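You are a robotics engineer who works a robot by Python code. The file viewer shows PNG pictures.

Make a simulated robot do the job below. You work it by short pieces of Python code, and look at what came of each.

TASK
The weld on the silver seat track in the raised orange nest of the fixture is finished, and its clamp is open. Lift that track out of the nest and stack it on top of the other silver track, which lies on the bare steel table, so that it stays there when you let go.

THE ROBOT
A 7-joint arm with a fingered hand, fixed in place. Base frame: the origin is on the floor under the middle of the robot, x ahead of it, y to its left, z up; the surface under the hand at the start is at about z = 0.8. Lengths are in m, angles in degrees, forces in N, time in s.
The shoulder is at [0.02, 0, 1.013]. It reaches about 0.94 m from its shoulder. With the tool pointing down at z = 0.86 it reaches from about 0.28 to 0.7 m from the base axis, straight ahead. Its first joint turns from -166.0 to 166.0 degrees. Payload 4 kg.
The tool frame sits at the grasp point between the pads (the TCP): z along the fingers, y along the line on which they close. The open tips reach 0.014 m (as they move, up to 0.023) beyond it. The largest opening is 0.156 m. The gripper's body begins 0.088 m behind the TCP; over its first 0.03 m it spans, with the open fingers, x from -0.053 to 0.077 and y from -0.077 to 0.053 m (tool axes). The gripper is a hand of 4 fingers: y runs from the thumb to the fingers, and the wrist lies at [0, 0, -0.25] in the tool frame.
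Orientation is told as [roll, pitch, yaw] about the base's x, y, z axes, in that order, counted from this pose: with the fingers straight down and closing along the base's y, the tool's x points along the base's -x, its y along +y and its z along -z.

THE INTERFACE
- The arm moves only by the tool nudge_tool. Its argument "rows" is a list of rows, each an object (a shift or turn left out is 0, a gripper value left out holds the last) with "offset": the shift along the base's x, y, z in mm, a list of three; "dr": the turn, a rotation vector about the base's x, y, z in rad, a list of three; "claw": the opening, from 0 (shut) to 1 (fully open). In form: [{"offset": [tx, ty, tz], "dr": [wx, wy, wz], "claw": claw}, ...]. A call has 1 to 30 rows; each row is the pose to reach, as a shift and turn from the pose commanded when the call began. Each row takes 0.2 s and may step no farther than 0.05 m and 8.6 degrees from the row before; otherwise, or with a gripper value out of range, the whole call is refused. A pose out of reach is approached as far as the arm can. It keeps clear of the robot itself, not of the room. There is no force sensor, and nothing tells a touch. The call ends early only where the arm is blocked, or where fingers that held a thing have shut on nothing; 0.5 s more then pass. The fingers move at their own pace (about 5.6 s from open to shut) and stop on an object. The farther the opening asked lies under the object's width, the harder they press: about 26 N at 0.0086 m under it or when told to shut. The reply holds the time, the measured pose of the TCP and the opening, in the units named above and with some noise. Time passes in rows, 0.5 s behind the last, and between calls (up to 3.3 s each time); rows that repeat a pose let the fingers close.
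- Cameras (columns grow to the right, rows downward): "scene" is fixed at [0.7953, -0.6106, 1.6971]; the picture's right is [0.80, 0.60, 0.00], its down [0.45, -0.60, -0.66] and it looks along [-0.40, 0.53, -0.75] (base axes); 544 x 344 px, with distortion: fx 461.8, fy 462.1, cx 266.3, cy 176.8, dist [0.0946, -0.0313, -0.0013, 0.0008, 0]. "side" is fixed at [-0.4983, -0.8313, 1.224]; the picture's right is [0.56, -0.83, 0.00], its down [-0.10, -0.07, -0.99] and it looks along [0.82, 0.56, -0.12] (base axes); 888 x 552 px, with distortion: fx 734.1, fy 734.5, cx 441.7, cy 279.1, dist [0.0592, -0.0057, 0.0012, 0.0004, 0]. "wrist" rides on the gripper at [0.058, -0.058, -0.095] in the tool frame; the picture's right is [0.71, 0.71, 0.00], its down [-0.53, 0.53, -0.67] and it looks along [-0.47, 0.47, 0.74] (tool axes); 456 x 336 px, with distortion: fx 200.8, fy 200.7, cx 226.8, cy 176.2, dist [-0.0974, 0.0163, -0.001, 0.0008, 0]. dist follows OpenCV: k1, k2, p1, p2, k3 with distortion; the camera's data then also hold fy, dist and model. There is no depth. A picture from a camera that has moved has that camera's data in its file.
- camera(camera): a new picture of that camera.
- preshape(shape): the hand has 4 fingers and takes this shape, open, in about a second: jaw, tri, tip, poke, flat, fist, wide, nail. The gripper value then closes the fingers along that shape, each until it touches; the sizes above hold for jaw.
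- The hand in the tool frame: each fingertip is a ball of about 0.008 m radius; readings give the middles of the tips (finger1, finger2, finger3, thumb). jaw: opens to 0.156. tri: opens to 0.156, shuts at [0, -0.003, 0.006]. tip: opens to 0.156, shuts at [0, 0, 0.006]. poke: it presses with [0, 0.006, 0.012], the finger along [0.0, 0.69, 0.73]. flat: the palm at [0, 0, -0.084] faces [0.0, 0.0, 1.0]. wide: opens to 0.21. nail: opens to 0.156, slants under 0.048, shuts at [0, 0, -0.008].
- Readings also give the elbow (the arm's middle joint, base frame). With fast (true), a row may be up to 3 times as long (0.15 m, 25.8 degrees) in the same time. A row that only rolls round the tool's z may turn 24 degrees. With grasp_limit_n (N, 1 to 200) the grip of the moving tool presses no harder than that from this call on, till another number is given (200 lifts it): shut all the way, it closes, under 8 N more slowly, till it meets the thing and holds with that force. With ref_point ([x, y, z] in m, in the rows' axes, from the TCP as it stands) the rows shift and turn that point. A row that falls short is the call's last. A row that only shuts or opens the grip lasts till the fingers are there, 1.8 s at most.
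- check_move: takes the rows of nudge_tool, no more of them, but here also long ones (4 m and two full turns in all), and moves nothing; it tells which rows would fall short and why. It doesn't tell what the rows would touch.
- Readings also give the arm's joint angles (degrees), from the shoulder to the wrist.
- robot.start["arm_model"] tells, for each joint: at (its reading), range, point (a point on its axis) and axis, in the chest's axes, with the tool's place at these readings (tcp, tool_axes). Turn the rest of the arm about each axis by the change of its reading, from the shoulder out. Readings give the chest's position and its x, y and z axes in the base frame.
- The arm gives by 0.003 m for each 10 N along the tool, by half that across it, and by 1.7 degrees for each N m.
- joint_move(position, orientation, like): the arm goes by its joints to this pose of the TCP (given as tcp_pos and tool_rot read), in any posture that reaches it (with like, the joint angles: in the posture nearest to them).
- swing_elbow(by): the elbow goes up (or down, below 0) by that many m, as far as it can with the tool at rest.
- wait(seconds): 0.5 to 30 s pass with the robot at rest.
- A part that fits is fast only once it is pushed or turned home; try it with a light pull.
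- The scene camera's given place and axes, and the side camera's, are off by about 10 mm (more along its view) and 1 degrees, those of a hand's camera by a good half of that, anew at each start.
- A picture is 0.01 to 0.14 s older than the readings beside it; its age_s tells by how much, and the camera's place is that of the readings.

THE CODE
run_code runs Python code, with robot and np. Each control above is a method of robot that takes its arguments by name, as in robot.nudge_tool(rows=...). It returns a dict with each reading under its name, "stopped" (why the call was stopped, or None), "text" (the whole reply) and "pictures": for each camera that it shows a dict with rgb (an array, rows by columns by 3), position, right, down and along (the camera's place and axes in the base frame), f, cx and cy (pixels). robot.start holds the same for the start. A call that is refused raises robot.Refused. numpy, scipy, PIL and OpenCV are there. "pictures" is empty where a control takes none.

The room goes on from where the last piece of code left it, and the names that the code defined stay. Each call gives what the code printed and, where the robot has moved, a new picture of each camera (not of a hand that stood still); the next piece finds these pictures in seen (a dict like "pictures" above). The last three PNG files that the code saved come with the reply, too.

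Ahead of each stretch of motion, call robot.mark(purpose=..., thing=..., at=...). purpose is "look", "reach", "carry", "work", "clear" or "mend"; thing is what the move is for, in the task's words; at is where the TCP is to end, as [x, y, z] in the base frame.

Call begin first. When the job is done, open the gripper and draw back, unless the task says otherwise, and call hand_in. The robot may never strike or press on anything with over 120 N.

Request:
begin()

```text
The code runs in /workdir/runs/start0.
t: 0.0
tcp_pos: [0.3615, -0.2581, 1.1271]
tool_rot: [0.1, 0.0, 0.1]
width: 0.1559
shape: jaw
fingertips: [[0.086, -0.0003, 0.006], [-0.0002, 0.0852, 0.0063], [-0.0856, 0.0, 0.0051], [0.0007, -0.0857, 0.0065]]
joint angles: [-26.1, 43.1, -105.8, 84.4, -137.1, -104.9, 18.3]
elbow: [0.2283, 0.0637, 1.2594]
chest position: [-0.0, -0.0003, 1.0135]
chest axes: [[1.0, 0.0002, 0.0], [-0.0002, 1.0, 0.0], [0.0, 0.0, 1.0]]
at 0 s; pictures: scene, wrist, side
```

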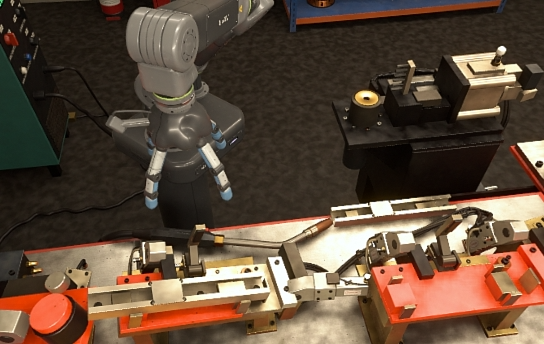

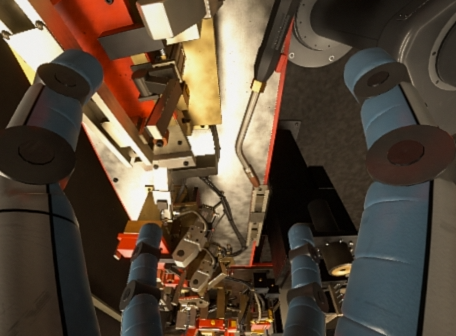

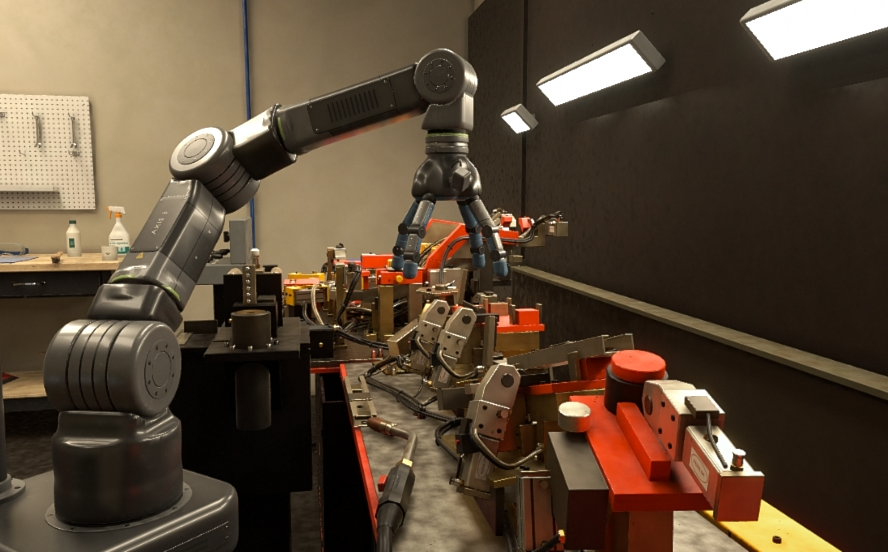

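```python
import numpy as np, cv2
from PIL import Image
print(robot.start.keys())
P=robot.start['pictures']
for k,v in P.items():
    print(k,{a:b for a,b in v.items() if a!='rgb'})
    Image.fromarray(v['rgb']).save(f'{k}0.png')
print(robot.start['arm_model'])
def crop(pic,box,s,name,grid=10):
    im=pic['rgb'] if isinstance(pic,dict) else pic
    x0,y0,x1,y1=box
    c=cv2.resize(np.ascontiguousarray(im[y0:y1,x0:x1]),None,fx=s,fy=s,interpolation=cv2.INTER_CUBIC)
    if grid:
        for x in range((x0//grid+1)*grid,x1,grid):
            X=int((x-x0+0.5)*s); cv2.line(c,(X,0),(X,6),(0,255,0),1)
            if x%(2*grid)==0: cv2.putText(c,str(x),(X-12,18),0,0.4,(0,255,0),1)
        for y in range((y0//grid+1)*grid,y1,grid):
            Y=int((y-y0+0.5)*s); cv2.line(c,(0,Y),(6,Y),(0,255,0),1)
            cv2.putText(c,str(y),(8,Y+4),0,0.4,(0,255,0),1)
    Image.fromarray(c).save(name)
    return c
crop(P['scene'],(70,210,320,344),5,'a.png')
crop(P['scene'],(300,170,500,270),6,'b.png')
crop(P['side'],(320,290,680,480),4,'c.png')
```

```text
dict_keys(['stopped', 'text', 't', 'tcp_pos', 'tool_rot', 'width', 'shape', 'fingertips', 'joint angles', 'elbow', 'chest position', 'chest axes', 'pictures', 'arm_model'])
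scene {'position': array([ 0.7953, -0.6106,  1.6971]), 'right': array([0.7972, 0.6037, 0.    ]), 'down': array([ 0.4513, -0.596 , -0.6641]), 'along': array([-0.4009,  0.5294, -0.7476]), 'f': 461.8, 'cx': 266.3, 'cy': 176.8, 'fy': 462.1, 'dist': array([ 0.0946, -0.0313, -0.0013,  0.0008,  0.    ]), 'model': 'radial', 'age_s': 0.045}
wrist {'position': array([ 0.3036, -0.3142,  1.2255]), 'right': array([-0.7084,  0.7058,  0.0009]), 'down': array([0.5262, 0.5273, 0.6672]), 'along': array([ 0.4704,  0.4731, -0.7449]), 'f': 200.8, 'cx': 226.8, 'cy': 176.2, 'fy': 200.7, 'dist': array([-0.0974,  0.0163, -0.001 ,  0.0008,  0.    ]), 'model': 'radial', 'age_s': 0.045}
side {'position': array([-0.4983, -0.8313,  1.224 ]), 'right': array([ 0.5649, -0.8252,  0.    ]), 'down': array([-0.0978, -0.0669, -0.993 ]), 'along': array([ 0.8194,  0.5609, -0.1185]), 'f': 734.1, 'cx': 441.7, 'cy': 279.1, 'fy': 734.5, 'dist': array([ 0.0592, -0.0057,  0.0012,  0.0004,  0.    ]), 'model': 'radial', 'age_s': 0.041}
{'at': [-26.12, 43.11, -105.85, 84.35, -137.13, -104.91, 18.29], 'range': [[-164.0, 164.0], [-84.0, 118.0], [-147.0, 147.0], [2.0, 147.0], [-164.0, 164.0], [-115.0, 55.0], [-172.0, 172.0]], 'point': [[0.02, 0.0, -0.1647], [0.02, 0.0, 0.0], [0.0799, 0.0294, 0.0713], [0.2289, 0.0625, 0.2447], [0.2862, -0.0298, 0.3012], [0.3614, -0.257, 0.365], [0.3614, -0.2571, 0.295]], 'axis': [[0.0, 0.0, -1.0], [-0.4402, 0.8979, 0.0], [0.6136, 0.3008, 0.7301], [0.7508, 0.064, -0.6574], [0.3037, -0.9173, 0.2576], [-0.9493, -0.3142, 0.0001], [0.0, -0.0003, -1.0]], 'slides': [False, False, False, False, False, False, False], 'tcp': [0.3614, -0.2571, 0.1146], 'tool_axes': [[-1.0, -0.0004, 0.0], [-0.0004, 1.0, -0.0003], [0.0, -0.0003, -1.0]]}
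at 0 s; pictures: a.png, b.png, c.png
```

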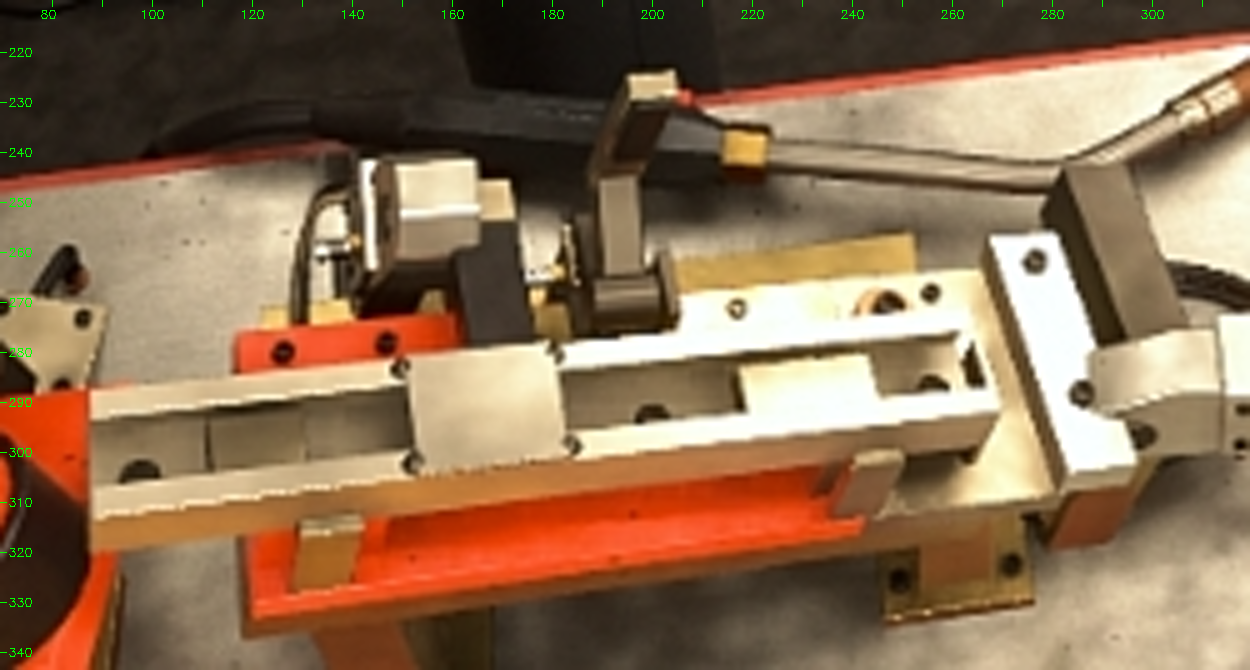

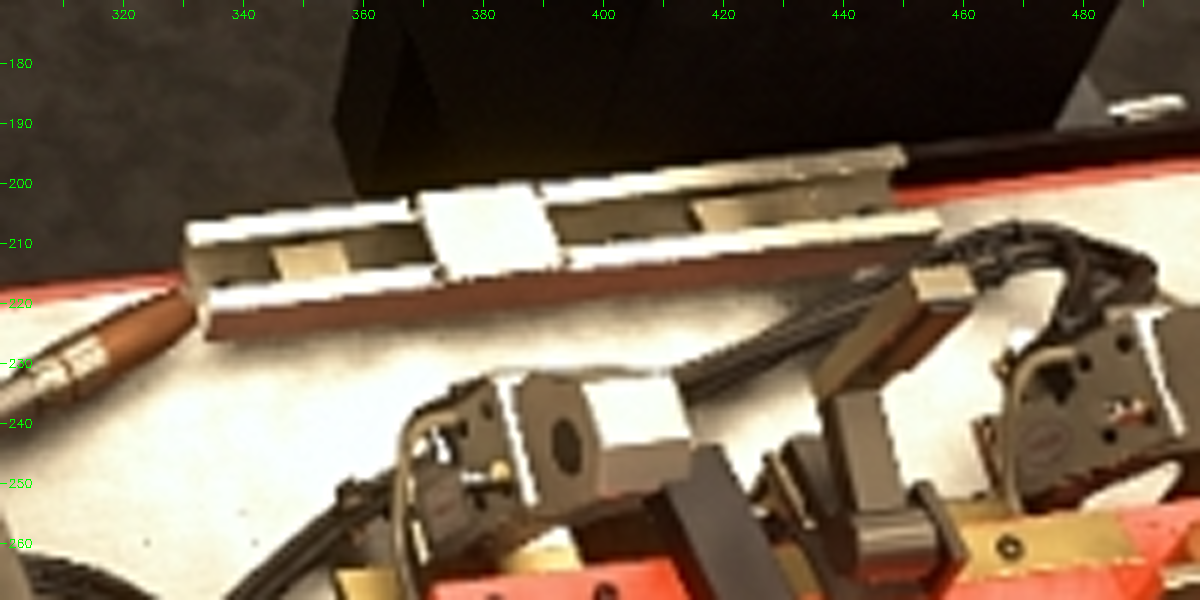

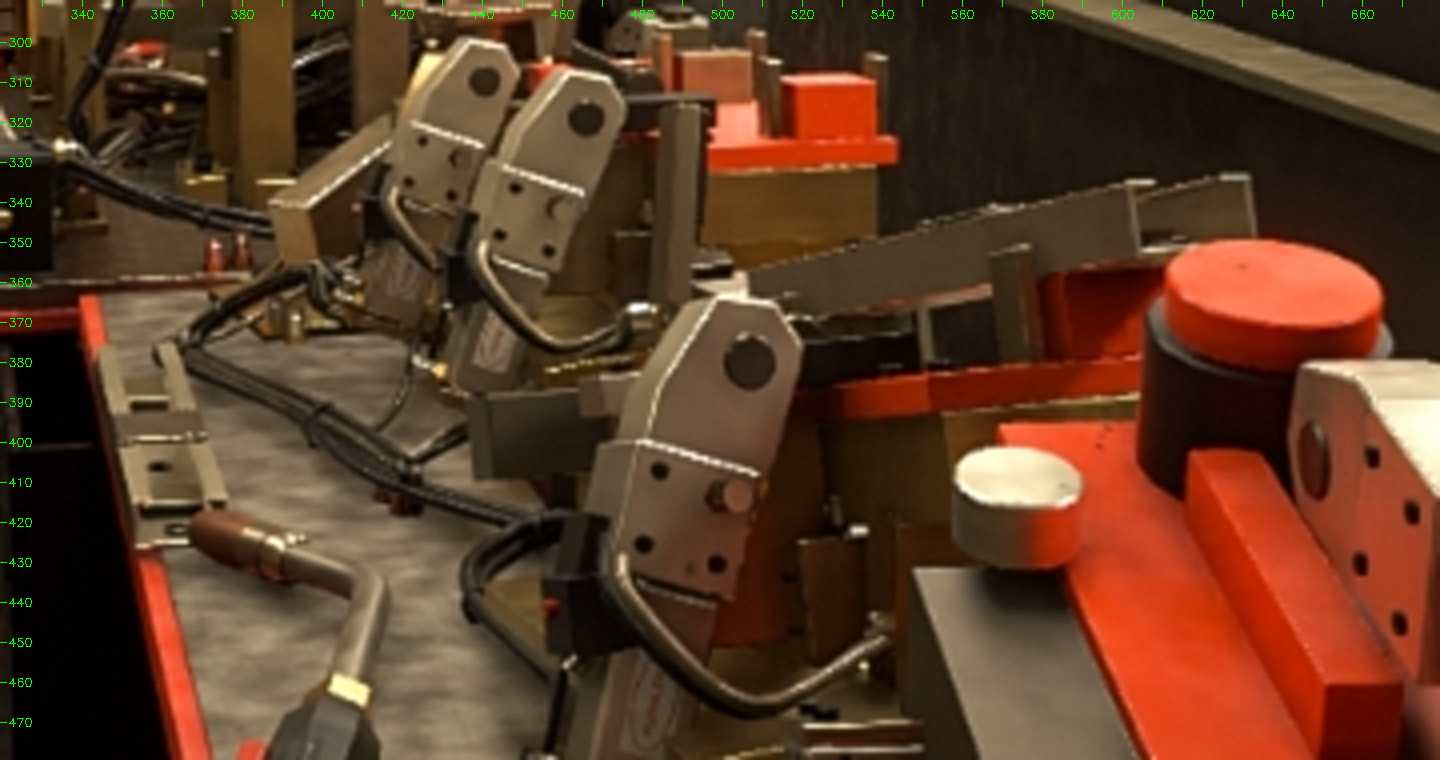

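```python
def avg(cam,n=6):
    ps=[robot.camera(camera=cam)['pictures'][cam] for i in range(n)]
    p=dict(ps[-1]); p['rgb']=np.clip(np.mean([q['rgb'].astype(float) for q in ps],0)+0.5,0,255).astype(np.uint8)
    for k in ['position','right','down','along']:
        p[k]=np.mean([q[k] for q in ps],0)
    return p
A={c:avg(c) for c in ['scene','side','wrist']}
def gam(p,g=0.7):
    im=p['rgb'] if isinstance(p,dict) else p
    return (255*(im/255.)**g).astype(np.uint8)
crop(gam(A['wrist'],.8),(0,0,456,336),3,'a.png',20)
crop(A['wrist'],(0,0,230,200),6,'b.png')
crop(gam(A['wrist']),(200,150,320,290),8,'c.png')
```

```text
at 0 s; pictures: a.png, b.png, c.png
```

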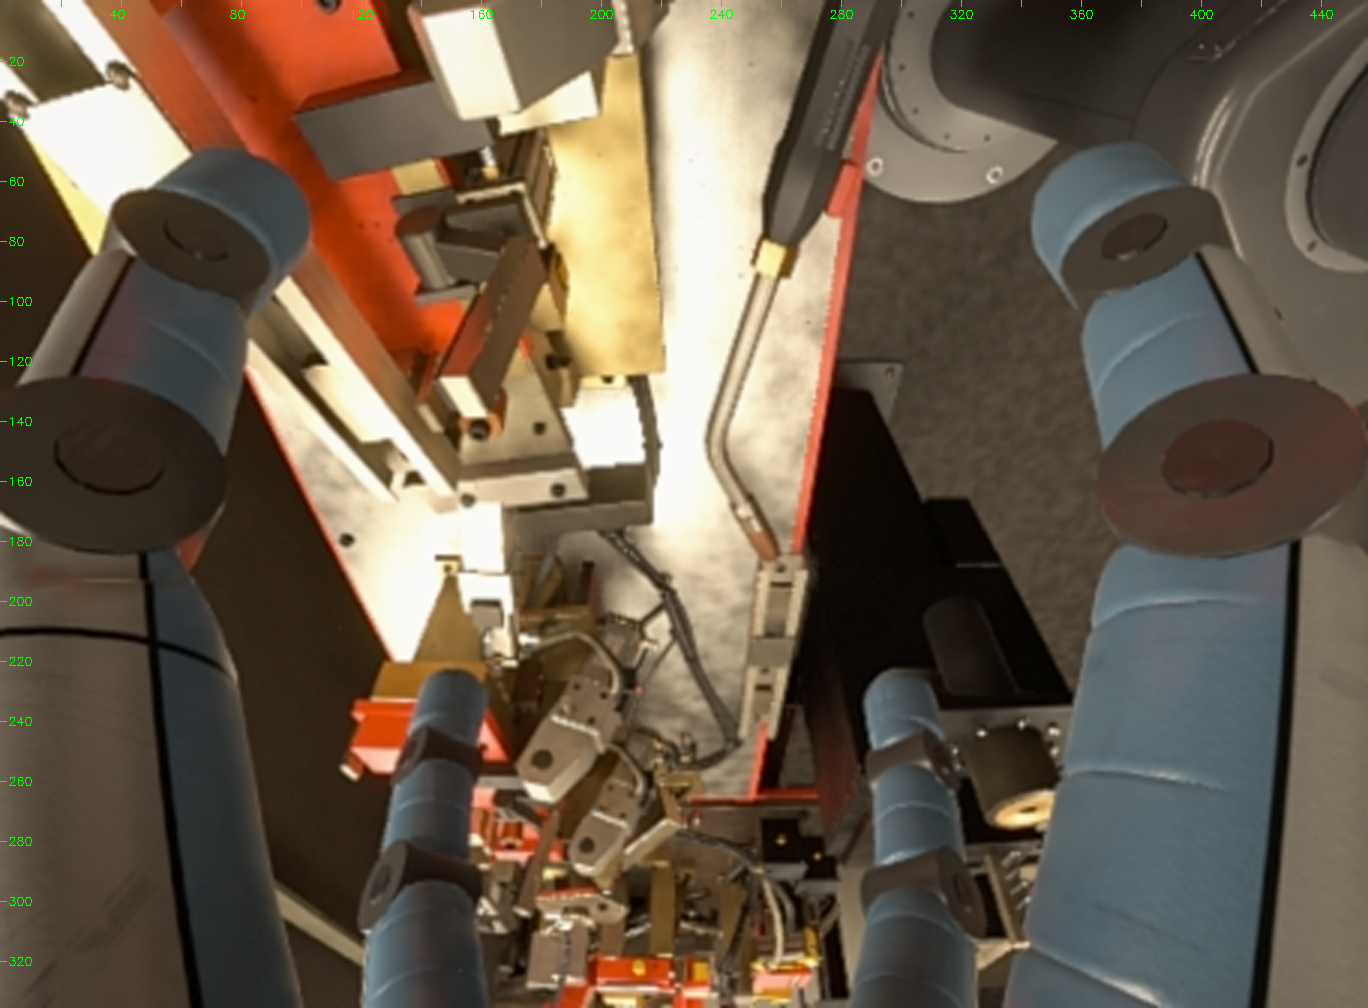

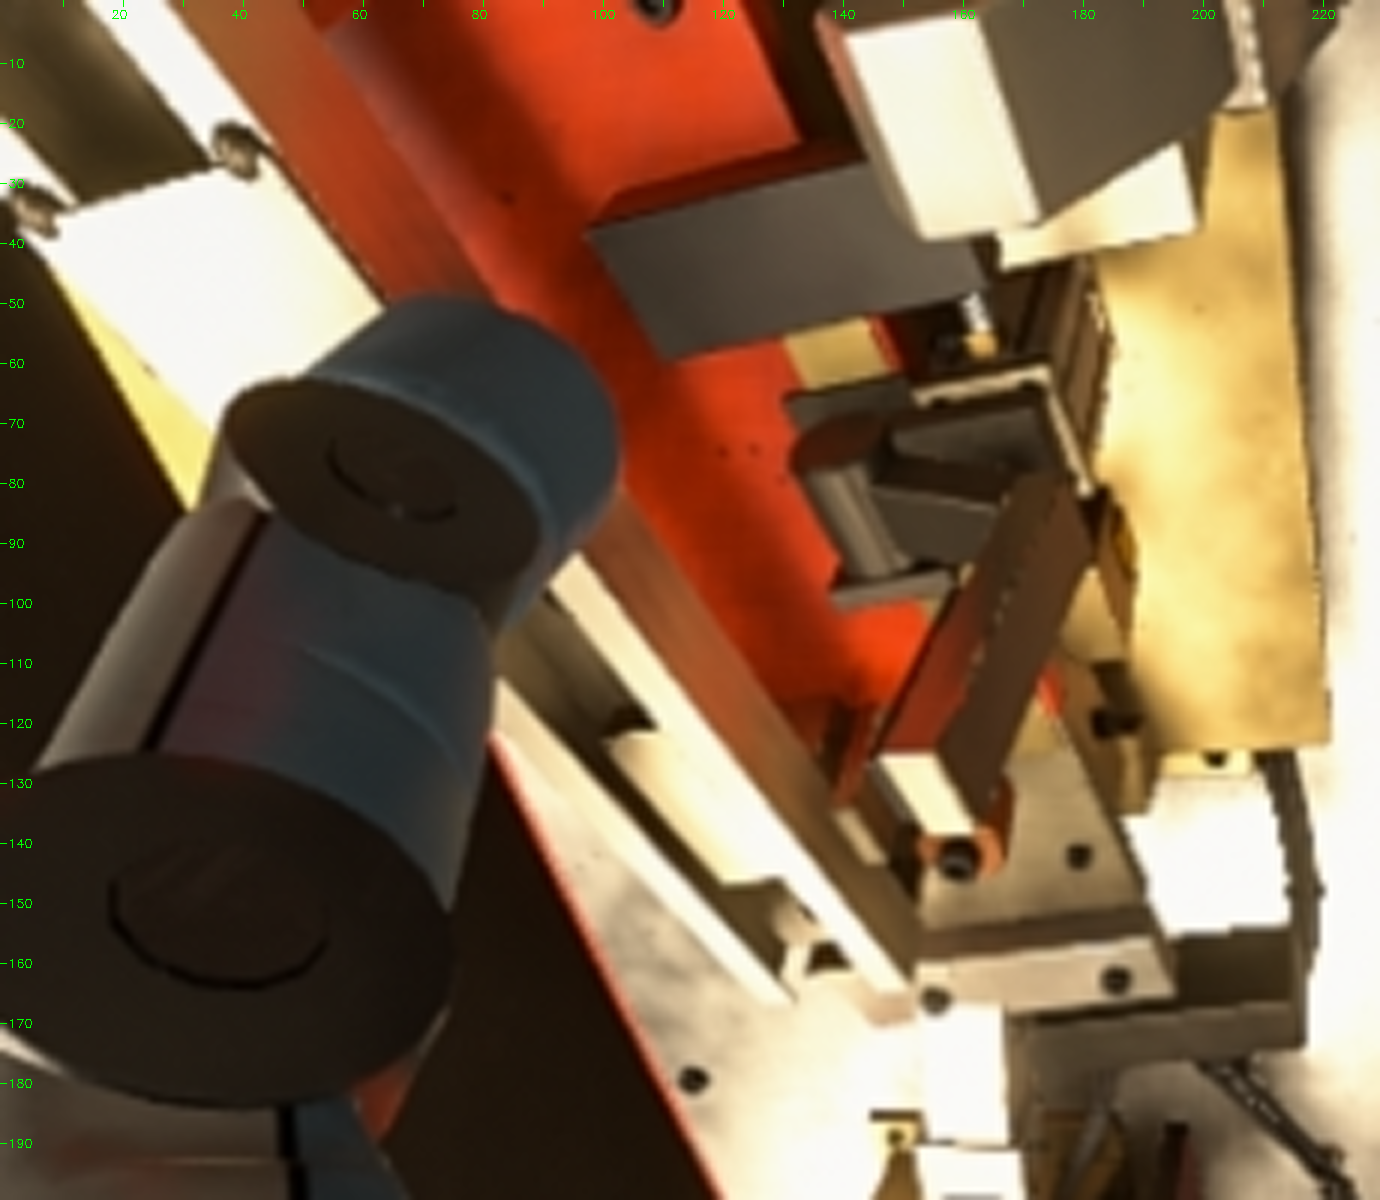

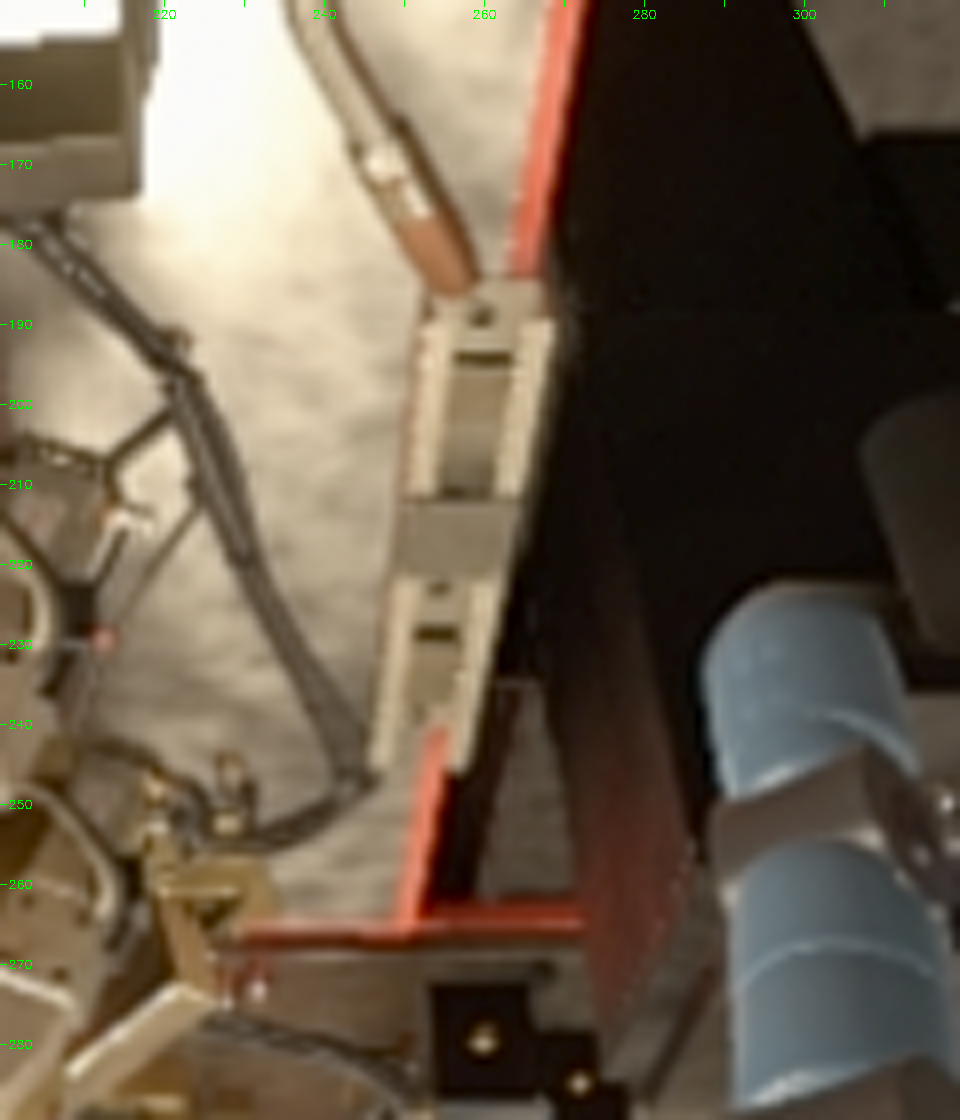

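```python
crop(A['scene'],(80,265,190,335),12,'a.png',5)
crop(A['scene'],(185,215,310,325),10,'b.png',5)
crop(gam(A['side']),(470,305,650,400),8,'c.png',5)
```

```text
at 0 s; pictures: a.png, b.png, c.png
```

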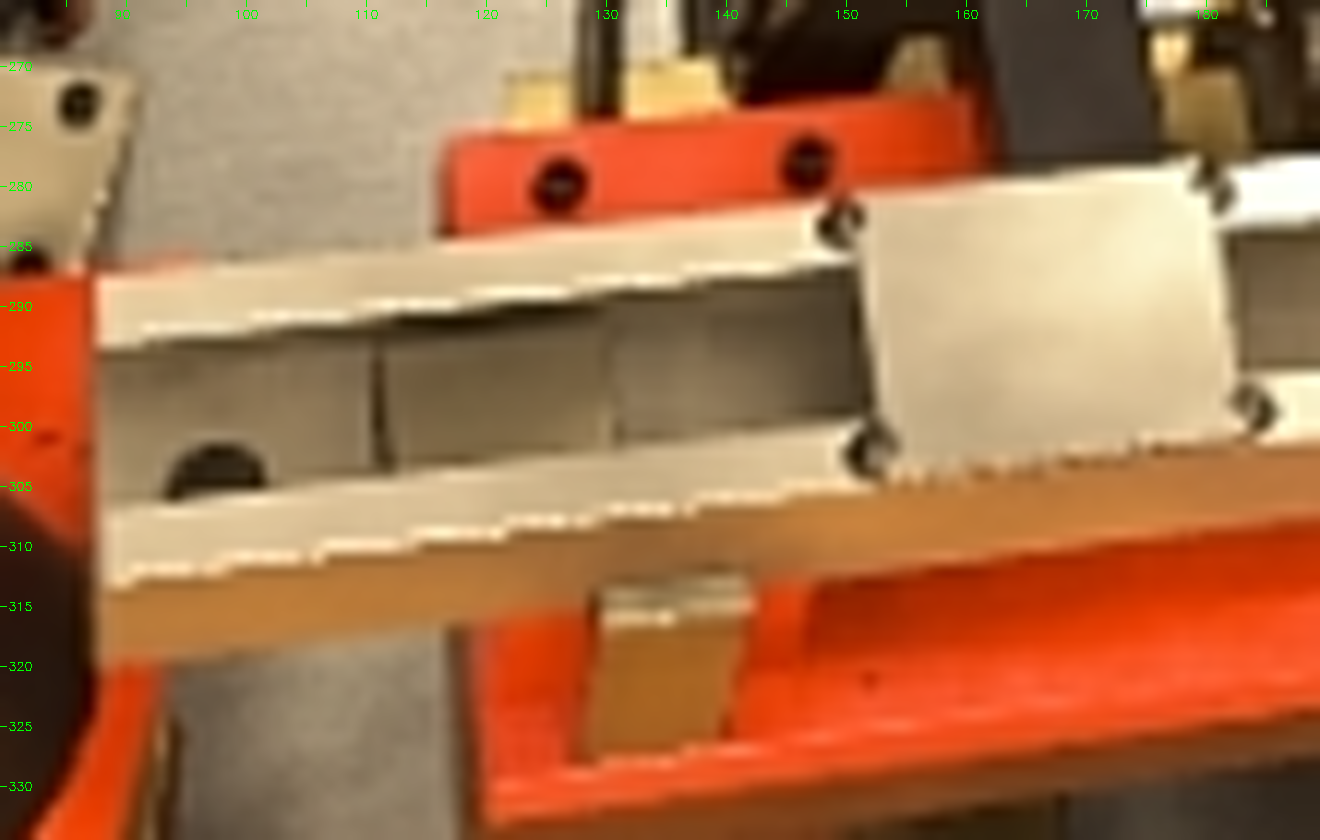

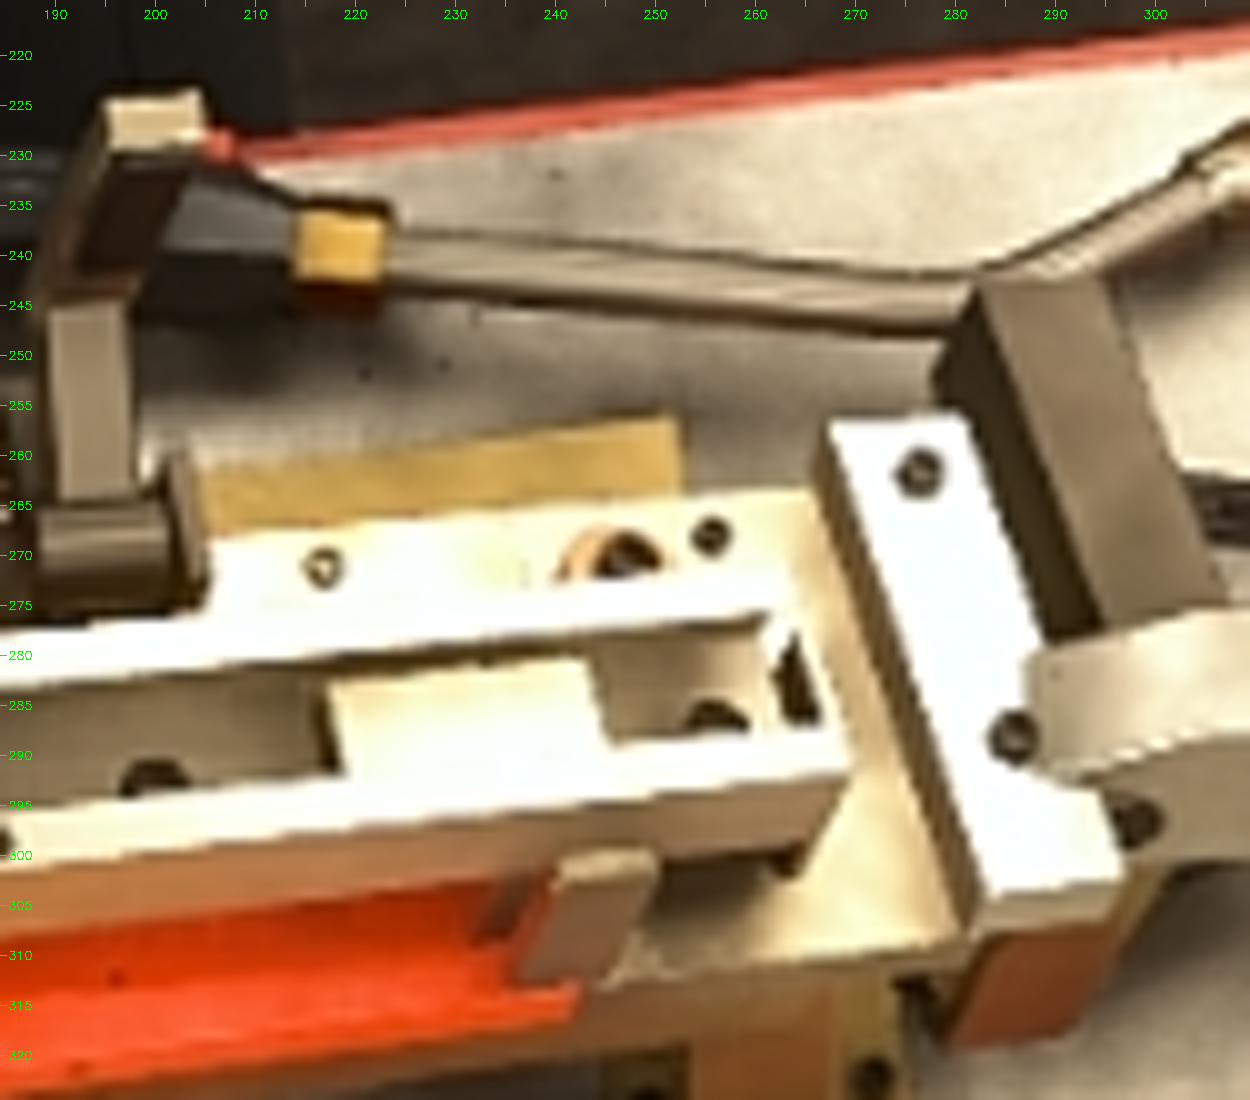

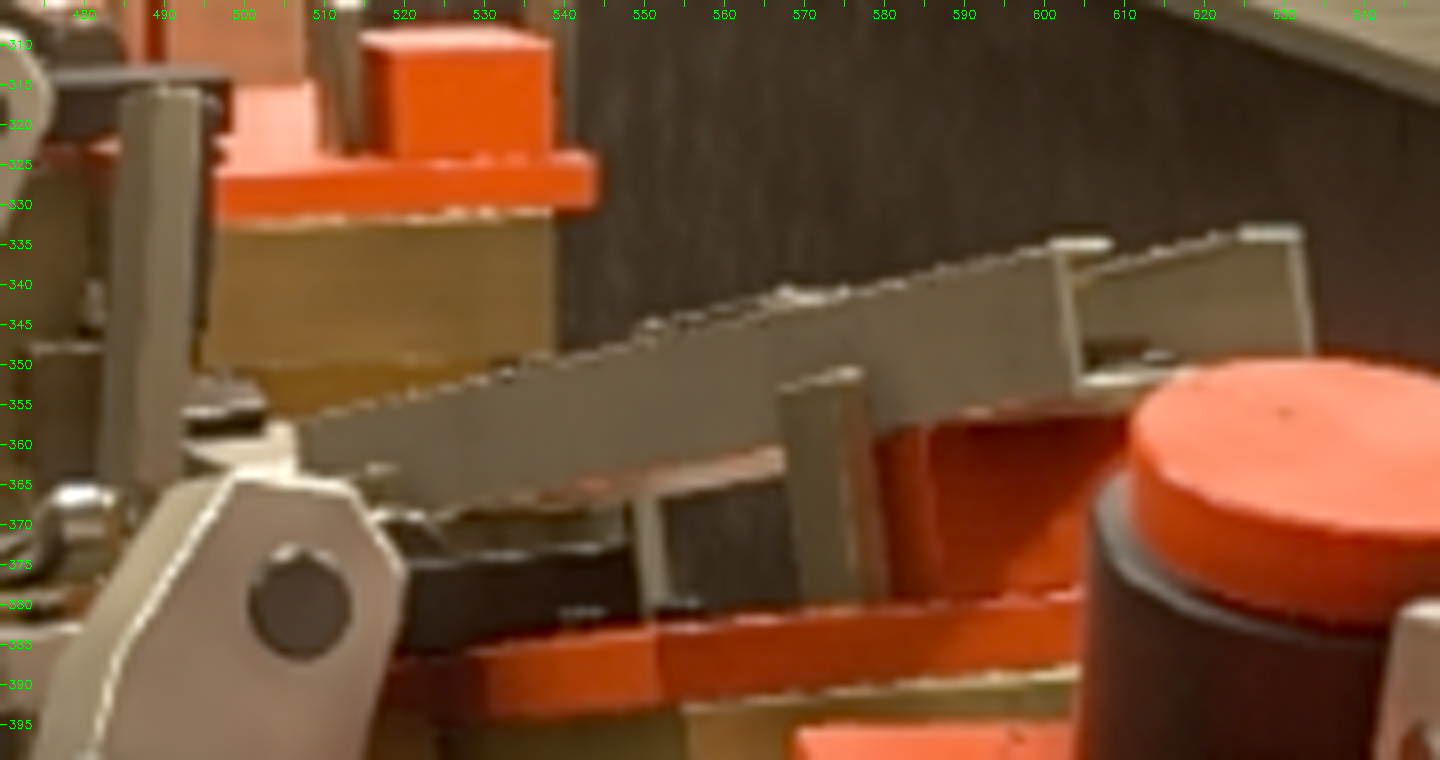

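```python
crop(A['scene'],(320,185,465,235),10,'a.png',5)
crop(gam(A['side']),(330,360,410,440),12,'b.png',5)
crop(A['wrist'],(235,175,280,255),14,'c.png',5)
```

```text
at 0 s; pictures: a.png, b.png, c.png
```

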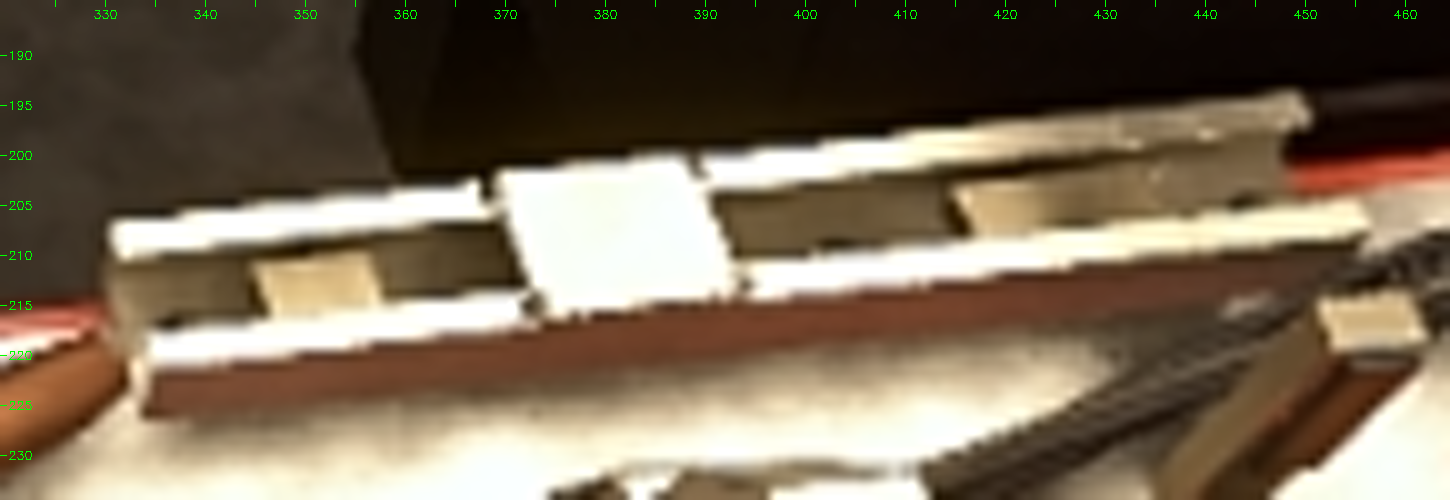

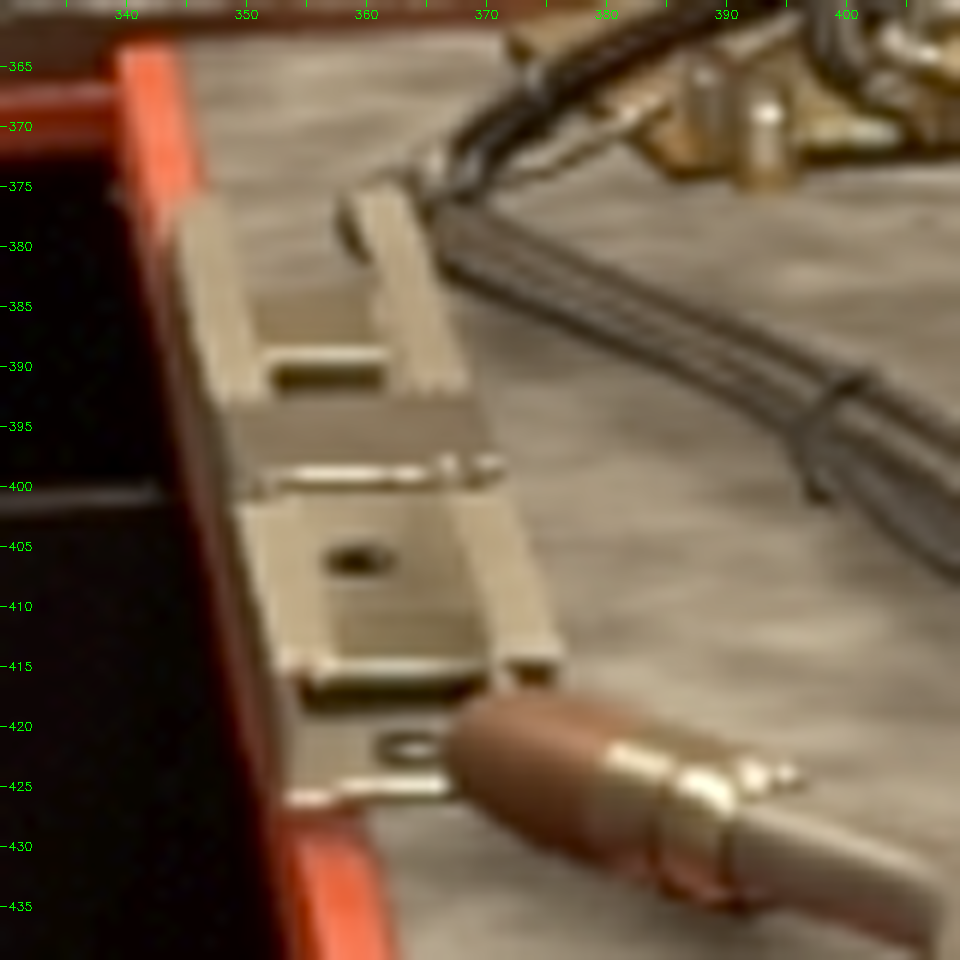

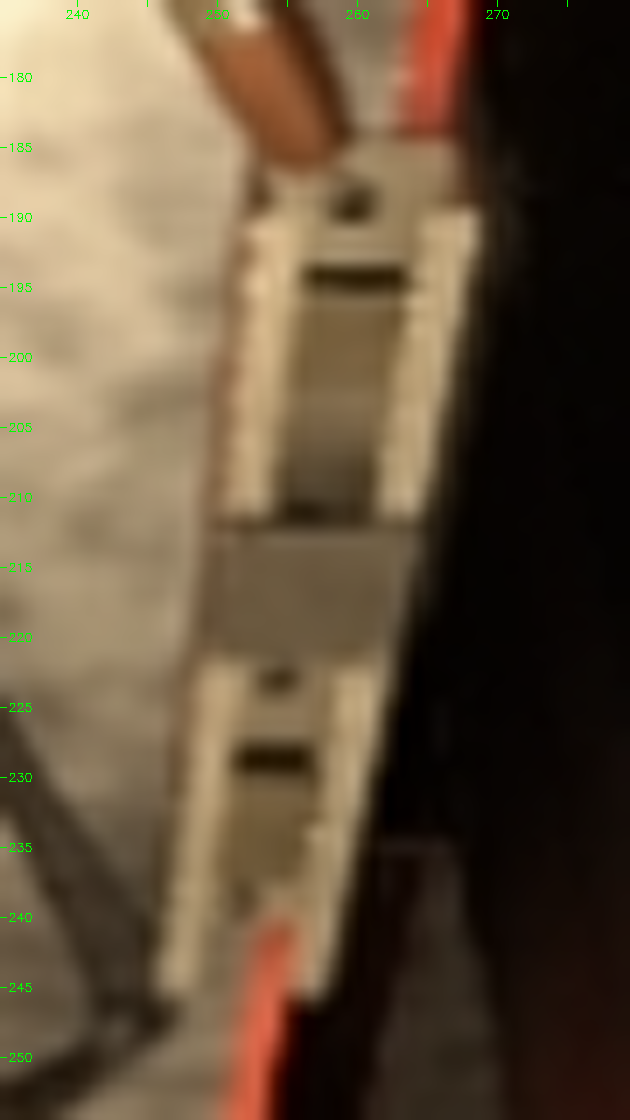

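```python
from scipy.spatial.transform import Rotation as Rot
from scipy.optimize import least_squares
def camR(p):
    M=np.array([p['right'],p['down'],p['along']],float); u,s,vt=np.linalg.svd(M); return u@vt
def proj(p,X):
    X=np.atleast_2d(np.array(X,float)); c=(X-p['position'])@camR(p).T
    x=c[:,0]/c[:,2]; y=c[:,1]/c[:,2]; k1,k2,p1,p2,k3=p['dist']; r2=x*x+y*y; d=1+k1*r2+k2*r2*r2+k3*r2**3
    xd=x*d+2*p1*x*y+p2*(r2+2*x*x); yd=y*d+p1*(r2+2*y*y)+2*p2*x*y
    return np.c_[p['f']*xd+p['cx'],p['fy']*yd+p['cy']]
def ray(p,uv):
    K=np.array([[p['f'],0,p['cx']],[0,p['fy'],p['cy']],[0,0,1]])
    n=cv2.undistortPointsIter(np.array([[uv]],float),K,np.array(p['dist']),None,None,(3,100,1e-10))[0,0]
    d=camR(p).T@np.r_[n,1]; return d/np.linalg.norm(d)
def tri(obs):
    M=np.zeros((3,3)); b=np.zeros(3)
    for p,uv in obs:
        d=ray(p,uv); Q=np.eye(3)-np.outer(d,d); M+=Q; b+=Q@p['position']
    return np.linalg.solve(M,b)
def onz(p,uv,z):
    d=ray(p,uv); return p['position']+d*(z-p['position'][2])/d[2]
R0=np.diag([-1.,1,-1])
def toolR(rpy): return Rot.from_euler('xyz',rpy,degrees=True).as_matrix()@R0
st=robot.start
tips=np.array(st['tcp_pos'])+np.array(st['fingertips'])@toolR(st['tool_rot']).T
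for c in A: print(c,proj(A[c],tips).round(1))
O={
'AR0':dict(scene=(87.6,287.6),side=(600.8,334.5)),
'AS0':dict(scene=(87.9,313.5),side=(632.3,332.9)),
'AR1':dict(scene=(263,271),wrist=(151.5,164.2)),
'AS1':dict(scene=(269.5,291.5),wrist=(128.7,167)),
'bR0':dict(scene=(149.5,283.1),wrist=(38.7,24.5),side=(567.9,341.1)),
'bS0':dict(scene=(152,302.2),wrist=(5,34.8)),
'bR1':dict(scene=(180.5,280.1),side=(551,345.4)),
'clamp':dict(scene=(199.7,226.5),wrist=(153.7,131.7),side=(489.8,315.9)),
'k1':dict(scene=(276.4,261.8),wrist=(185.5,162.8)),
'k2':dict(scene=(285.8,288.3),wrist=(155.3,165.8)),
'k3':dict(scene=(255.6,268.1),wrist=(179.3,142.2)),
'k4':dict(scene=(247.3,270.2),wrist=(159,142.7)),
'k5':dict(scene=(146.7,278.2),wrist=(108.7,0.3)),
'BR0':dict(scene=(330.5,206.7),side=(352.6,414.1),wrist=(268.8,189.5)),
'BS0':dict(scene=(334.3,221.5),side=(376.3,413.3),wrist=(252.2,189.9)),
'BR1':dict(scene=(449.3,193.5),side=(344.1,376.2),wrist=(257.7,245.8)),
'BS1':dict(scene=(456.5,207.3),side=(363,375.2),wrist=(245.6,245.4)),
}
for k,o in O.items():
    X=tri([(A[c],uv) for c,uv in o.items()]); print(k,X.round(4),[(proj(A[c],X)[0]-uv).round(1) for c,uv in o.items()])
crop(gam(A['scene']),(130,110,250,220),8,'a.png',5)
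crop(gam(A['side']),(380,200,520,290),8,'b.png',5)
```

```text
scene [[152.7 141.9]
 [221.2 135.8]
 [226.8 185.7]
 [151.2 194.1]]
side [[414.7 270.1]
 [402.8 261.6]
 [482.1 259.5]
 [503.4 268.8]]
wrist [[349.1  62.2]
 [294.2 216.7]
 [155.3 217.8]
 [100.7  62.4]]
AR0 [ 0.3607 -0.4902  1.0447] [array([ 1.8, -3.9]), array([4.7, 2. ])]
AS0 [ 0.3959 -0.5171  1.0446] [array([ 1.9, -3.7]), array([4.4, 1.5])]
AR1 [ 0.5344 -0.2657  0.9646] [array([ 3.4, -3.6]), array([-3.2, -4.4])]
AS1 [ 0.568  -0.2908  0.9644] [array([ 3.6, -3.6]), array([-3.2, -4.3])]
bR0 [ 0.4189 -0.4232  1.0219] [array([ 1.4, -3.3]), array([ 7.1, -0.1]), array([ 6.7, -0.6])]
bS0 [ 0.4511 -0.4492  1.0249] [array([ 0.6, -0.1]), array([-0.9, -1.1])]
bR1 [ 0.4443 -0.3824  1.0025] [array([ 1.3, -4. ]), array([4.2, 2.2])]
clamp [ 0.421  -0.2975  1.0432] [array([ 3.7, -4.4]), array([ 2.2, -6.1]), array([5.8, 0.1])]
k1 [ 0.5256 -0.2114  0.9184] [array([ 3.3, -4.1]), array([-3.1, -4.3])]
k2 [ 0.5736 -0.2481  0.9191] [array([ 3.2, -3.6]), array([-2.7, -3.7])]
k3 [ 0.5005 -0.245   0.912 ] [array([ 3.3, -3.4]), array([-2.9, -4.3])]
k4 [ 0.5039 -0.275   0.9456] [array([ 2.9, -2.8]), array([-2.6, -3.9])]
k5 [ 0.381  -0.409   0.9669] [array([ 0.9, -0.2]), array([-0.8, -1.8])]
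BR0 [0.5021 0.048  0.8176] [array([ 3.3, -5.5]), array([ 2.3, -1.3]), array([-1.7, -5.1])]
BS0 [0.5339 0.0159 0.8174] [array([ 3.9, -5.4]), array([ 3. , -1.8]), array([-0.9, -5.6])]
BR1 [0.7107 0.2563 0.8214] [array([ 3.2, -5.9]), array([ 1.9, -3.8]), array([-1.3, -5.8])]
BS1 [0.7416 0.2251 0.8209] [array([ 3.4, -5.6]), array([ 2.6, -3.5]), array([-0.6, -5.5])]
at 0 s; pictures: a.png, b.png
```

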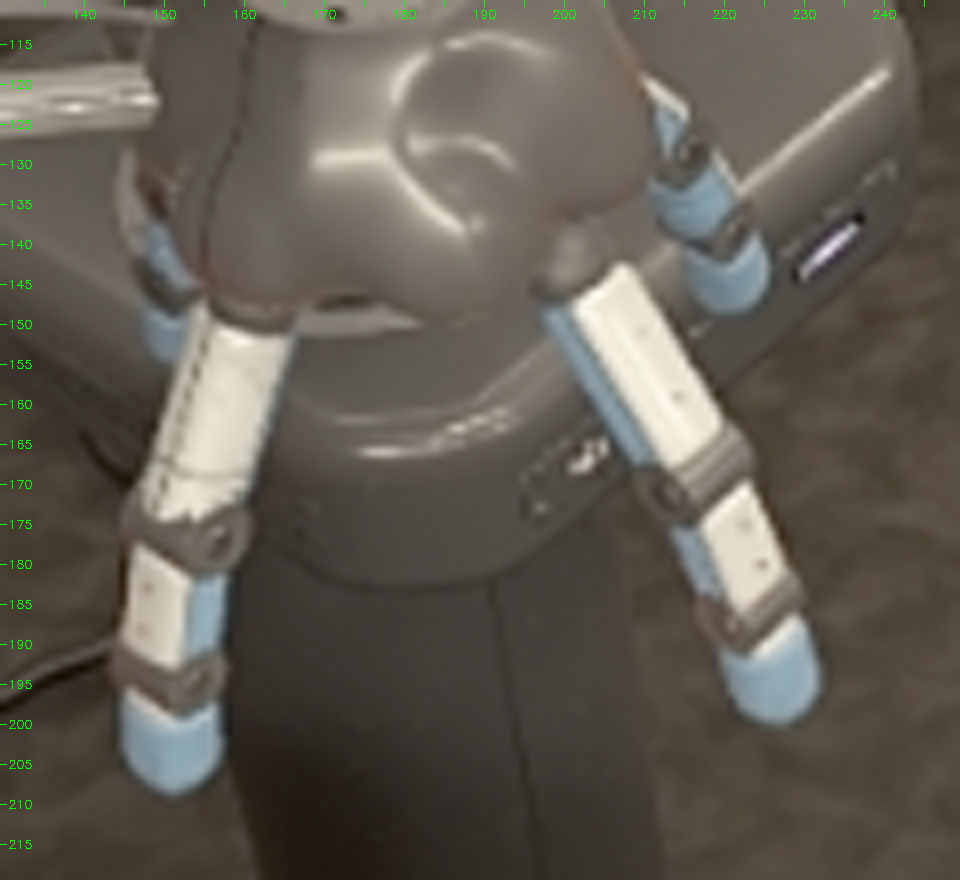

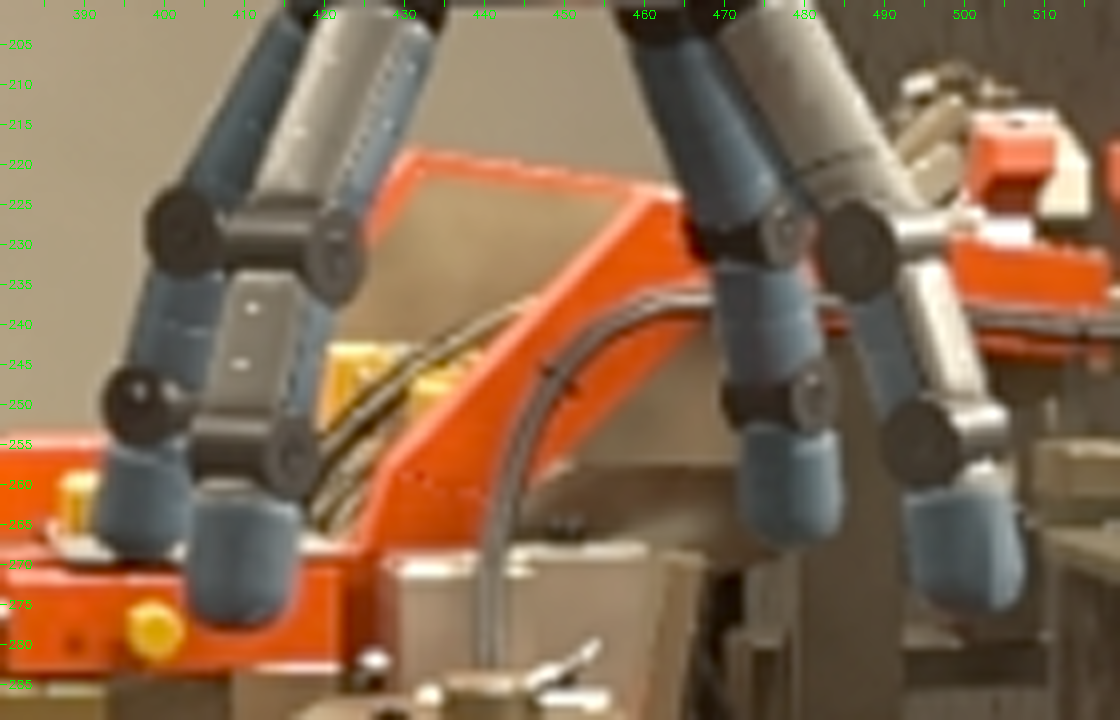

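```python
V={'scene':('scene',A['scene']),'side':('side',A['side']),'wrist':('wrist',A['wrist'])}
def adj(p,d):
    q=dict(p); R=camR(p); q['position']=p['position']+R.T@d[:3]
    R2=Rot.from_rotvec(d[3:]).as_matrix()@R; q['right'],q['down'],q['along']=R2; return q
K=[] # known points: (view,tcp,R,tip_tool,uv,sigma)
ft=np.array([[.0857,0,.006],[0,.0857,.006],[-.0857,0,.006],[0,-.0857,.006]])
for v,uvs,sg in [('scene',[(151.8,150),(220.5,144.2),(226.2,194.7),(150.8,203.2)],1),('side',[(409.6,272),(397.5,263.8),(478.5,262.5),(500.2,270.2)],1),('wrist',[(364,68),(299.5,231.5),(150.5,231.5),(83,69)],4)]:
    for t,uv in zip(ft,uvs): K.append((v,np.array(st['tcp_pos']),toolR(st['tool_rot']),t,uv,sg))
ci={'scene':0,'side':1,'wrist':2}
def BA(verbose=True):
    names=list(O)
    X0=np.array([tri([(V[c][1],uv) for c,uv in O[k].items()]) for k in names])
    def un(x): return {v:adj(p,x[6*ci[c]:6*ci[c]+6]) for v,(c,p) in V.items()}, dict(zip(names,x[20:].reshape(-1,3)))
    def f(x):
        C,X=un(x); r=[]
        for k in names:
            for c,uv in O[k].items(): r+=list((proj(C[c],X[k])[0]-uv)/0.6)
        for v,tcp,R,t,uv,sg in K:
            t=t+x[18]*np.r_[t[:2]/np.linalg.norm(t[:2]),0]+np.r_[0,0,x[19]]
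            r+=list((proj(C[v],tcp+R@t)[0]-uv)/sg)
        s=np.array([.007,.007,.014,.012,.012,.012])
        r+=list(x[:18]/np.r_[s,s,s*.6]); r+=list(x[18:20]/.002)
        zs=np.array([X[k][2] for k in ['BR0','BS0','BR1','BS1']]); r+=list((zs-zs.mean())/.001)
        return np.array(r)
    s=least_squares(f,np.r_[np.zeros(20),X0.ravel()],loss='soft_l1',f_scale=2,x_scale=.01)
    C,X=un(s.x)
    if verbose:
        print(s.x[:18].reshape(3,6).round(4),s.x[18:20].round(4),s.cost)
        for k in names: print(k,X[k].round(4),[(proj(C[c],X[k])[0]-uv).round(1).tolist() for c,uv in O[k].items()])
    return C,X,s.x[:18].reshape(3,6)
C,X,D=BA()
for v,tcp,R,t,uv,sg in K: print(v,(proj(C[v],tcp+R@t)[0]-uv).round(1))
def rep(T):
    a=(X[T+'R0']+X[T+'S0'])/2;b=(X[T+'R1']+X[T+'S1'])/2;d=b-a
    print(T,'c',((a+b)/2).round(4),'L',np.linalg.norm(d).round(4),'W',np.linalg.norm(X[T+'R0']-X[T+'S0']).round(4),np.linalg.norm(X[T+'R1']-X[T+'S1']).round(4),'yaw',np.degrees(np.arctan2(d[1],d[0])).round(2),'slope',np.degrees(np.arcsin(d[2]/np.linalg.norm(d))).round(2))
rep('A');rep('B')
```

```text
[[ 0.0012 -0.0061 -0.0112 -0.0107 -0.0023 -0.0031]
 [ 0.0052  0.005   0.0099 -0.0093 -0.0007 -0.004 ]
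 [ 0.0009 -0.0068  0.0095 -0.0094  0.004  -0.002 ]] [ 0.0008 -0.0011] 9.74110415350308
AR0 [ 0.3563 -0.489   1.0512] [[-0.0, 0.1], [-0.1, -0.1]]
AS0 [ 0.3911 -0.5158  1.0506] [[-0.0, 0.1], [-0.1, -0.0]]
AR1 [ 0.5266 -0.2612  0.9638] [[0.1, -0.1], [-0.1, -0.1]]
AS1 [ 0.5602 -0.2858  0.962 ] [[0.3, -0.3], [-0.2, -0.3]]
bR0 [ 0.413  -0.4199  1.026 ] [[-0.2, -0.0], [-0.0, 0.1], [-0.0, 0.1]]
bS0 [ 0.4413 -0.4408  1.0257] [[-0.1, 0.0], [0.0, 0.0]]
bR1 [ 0.4425 -0.3808  1.0109] [[-0.0, 0.0], [-0.0, -0.0]]
clamp [ 0.4152 -0.2975  1.0494] [[0.1, -0.1], [0.2, -0.0], [0.3, -0.1]]
k1 [ 0.5187 -0.2076  0.9183] [[0.1, -0.1], [-0.0, -0.1]]
k2 [ 0.5665 -0.2437  0.9173] [[-0.2, 0.2], [0.1, 0.2]]
k3 [ 0.493  -0.2416  0.9143] [[0.1, -0.1], [-0.1, -0.1]]
k4 [ 0.4958 -0.2711  0.9473] [[-0.4, 0.3], [0.2, 0.4]]
k5 [ 0.3743 -0.4013  0.9754] [[0.4, -0.0], [-0.0, -0.2]]
BR0 [0.5    0.0433 0.8266] [[-0.2, -0.0], [-0.2, 0.3], [-0.4, 0.4]]
BS0 [0.5307 0.0117 0.8262] [[0.1, -0.3], [0.3, -0.1], [0.3, -0.2]]
BR1 [0.7109 0.2538 0.8265] [[0.0, 0.2], [-0.4, -0.3], [-0.4, -0.3]]
BS1 [0.7409 0.223  0.8263] [[-0.0, 0.1], [0.1, -0.1], [0.3, 0.1]]
scene [0.9 1. ]
scene [-0.4  0.3]
scene [-0.5 -0. ]
scene [ 0.4 -0.3]
side [0.3 1.1]
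side [0.5 1. ]
side [-0.1  0.8]
side [-0.4  0.9]
wrist [-3.6  0.1]
wrist [-0.9 -2. ]
wrist [ 1. -2.]
wrist [2.6 1. ]
A c [ 0.4585 -0.3879  1.0069] L 0.2982 W 0.044 0.0416 yaw 53.45 slope -17.16
B c [0.6206 0.133  0.8264] L 0.298 W 0.044 0.043 yaw 45.05 slope -0.01
at 0 s; pictures: none, as the robot has not moved
```

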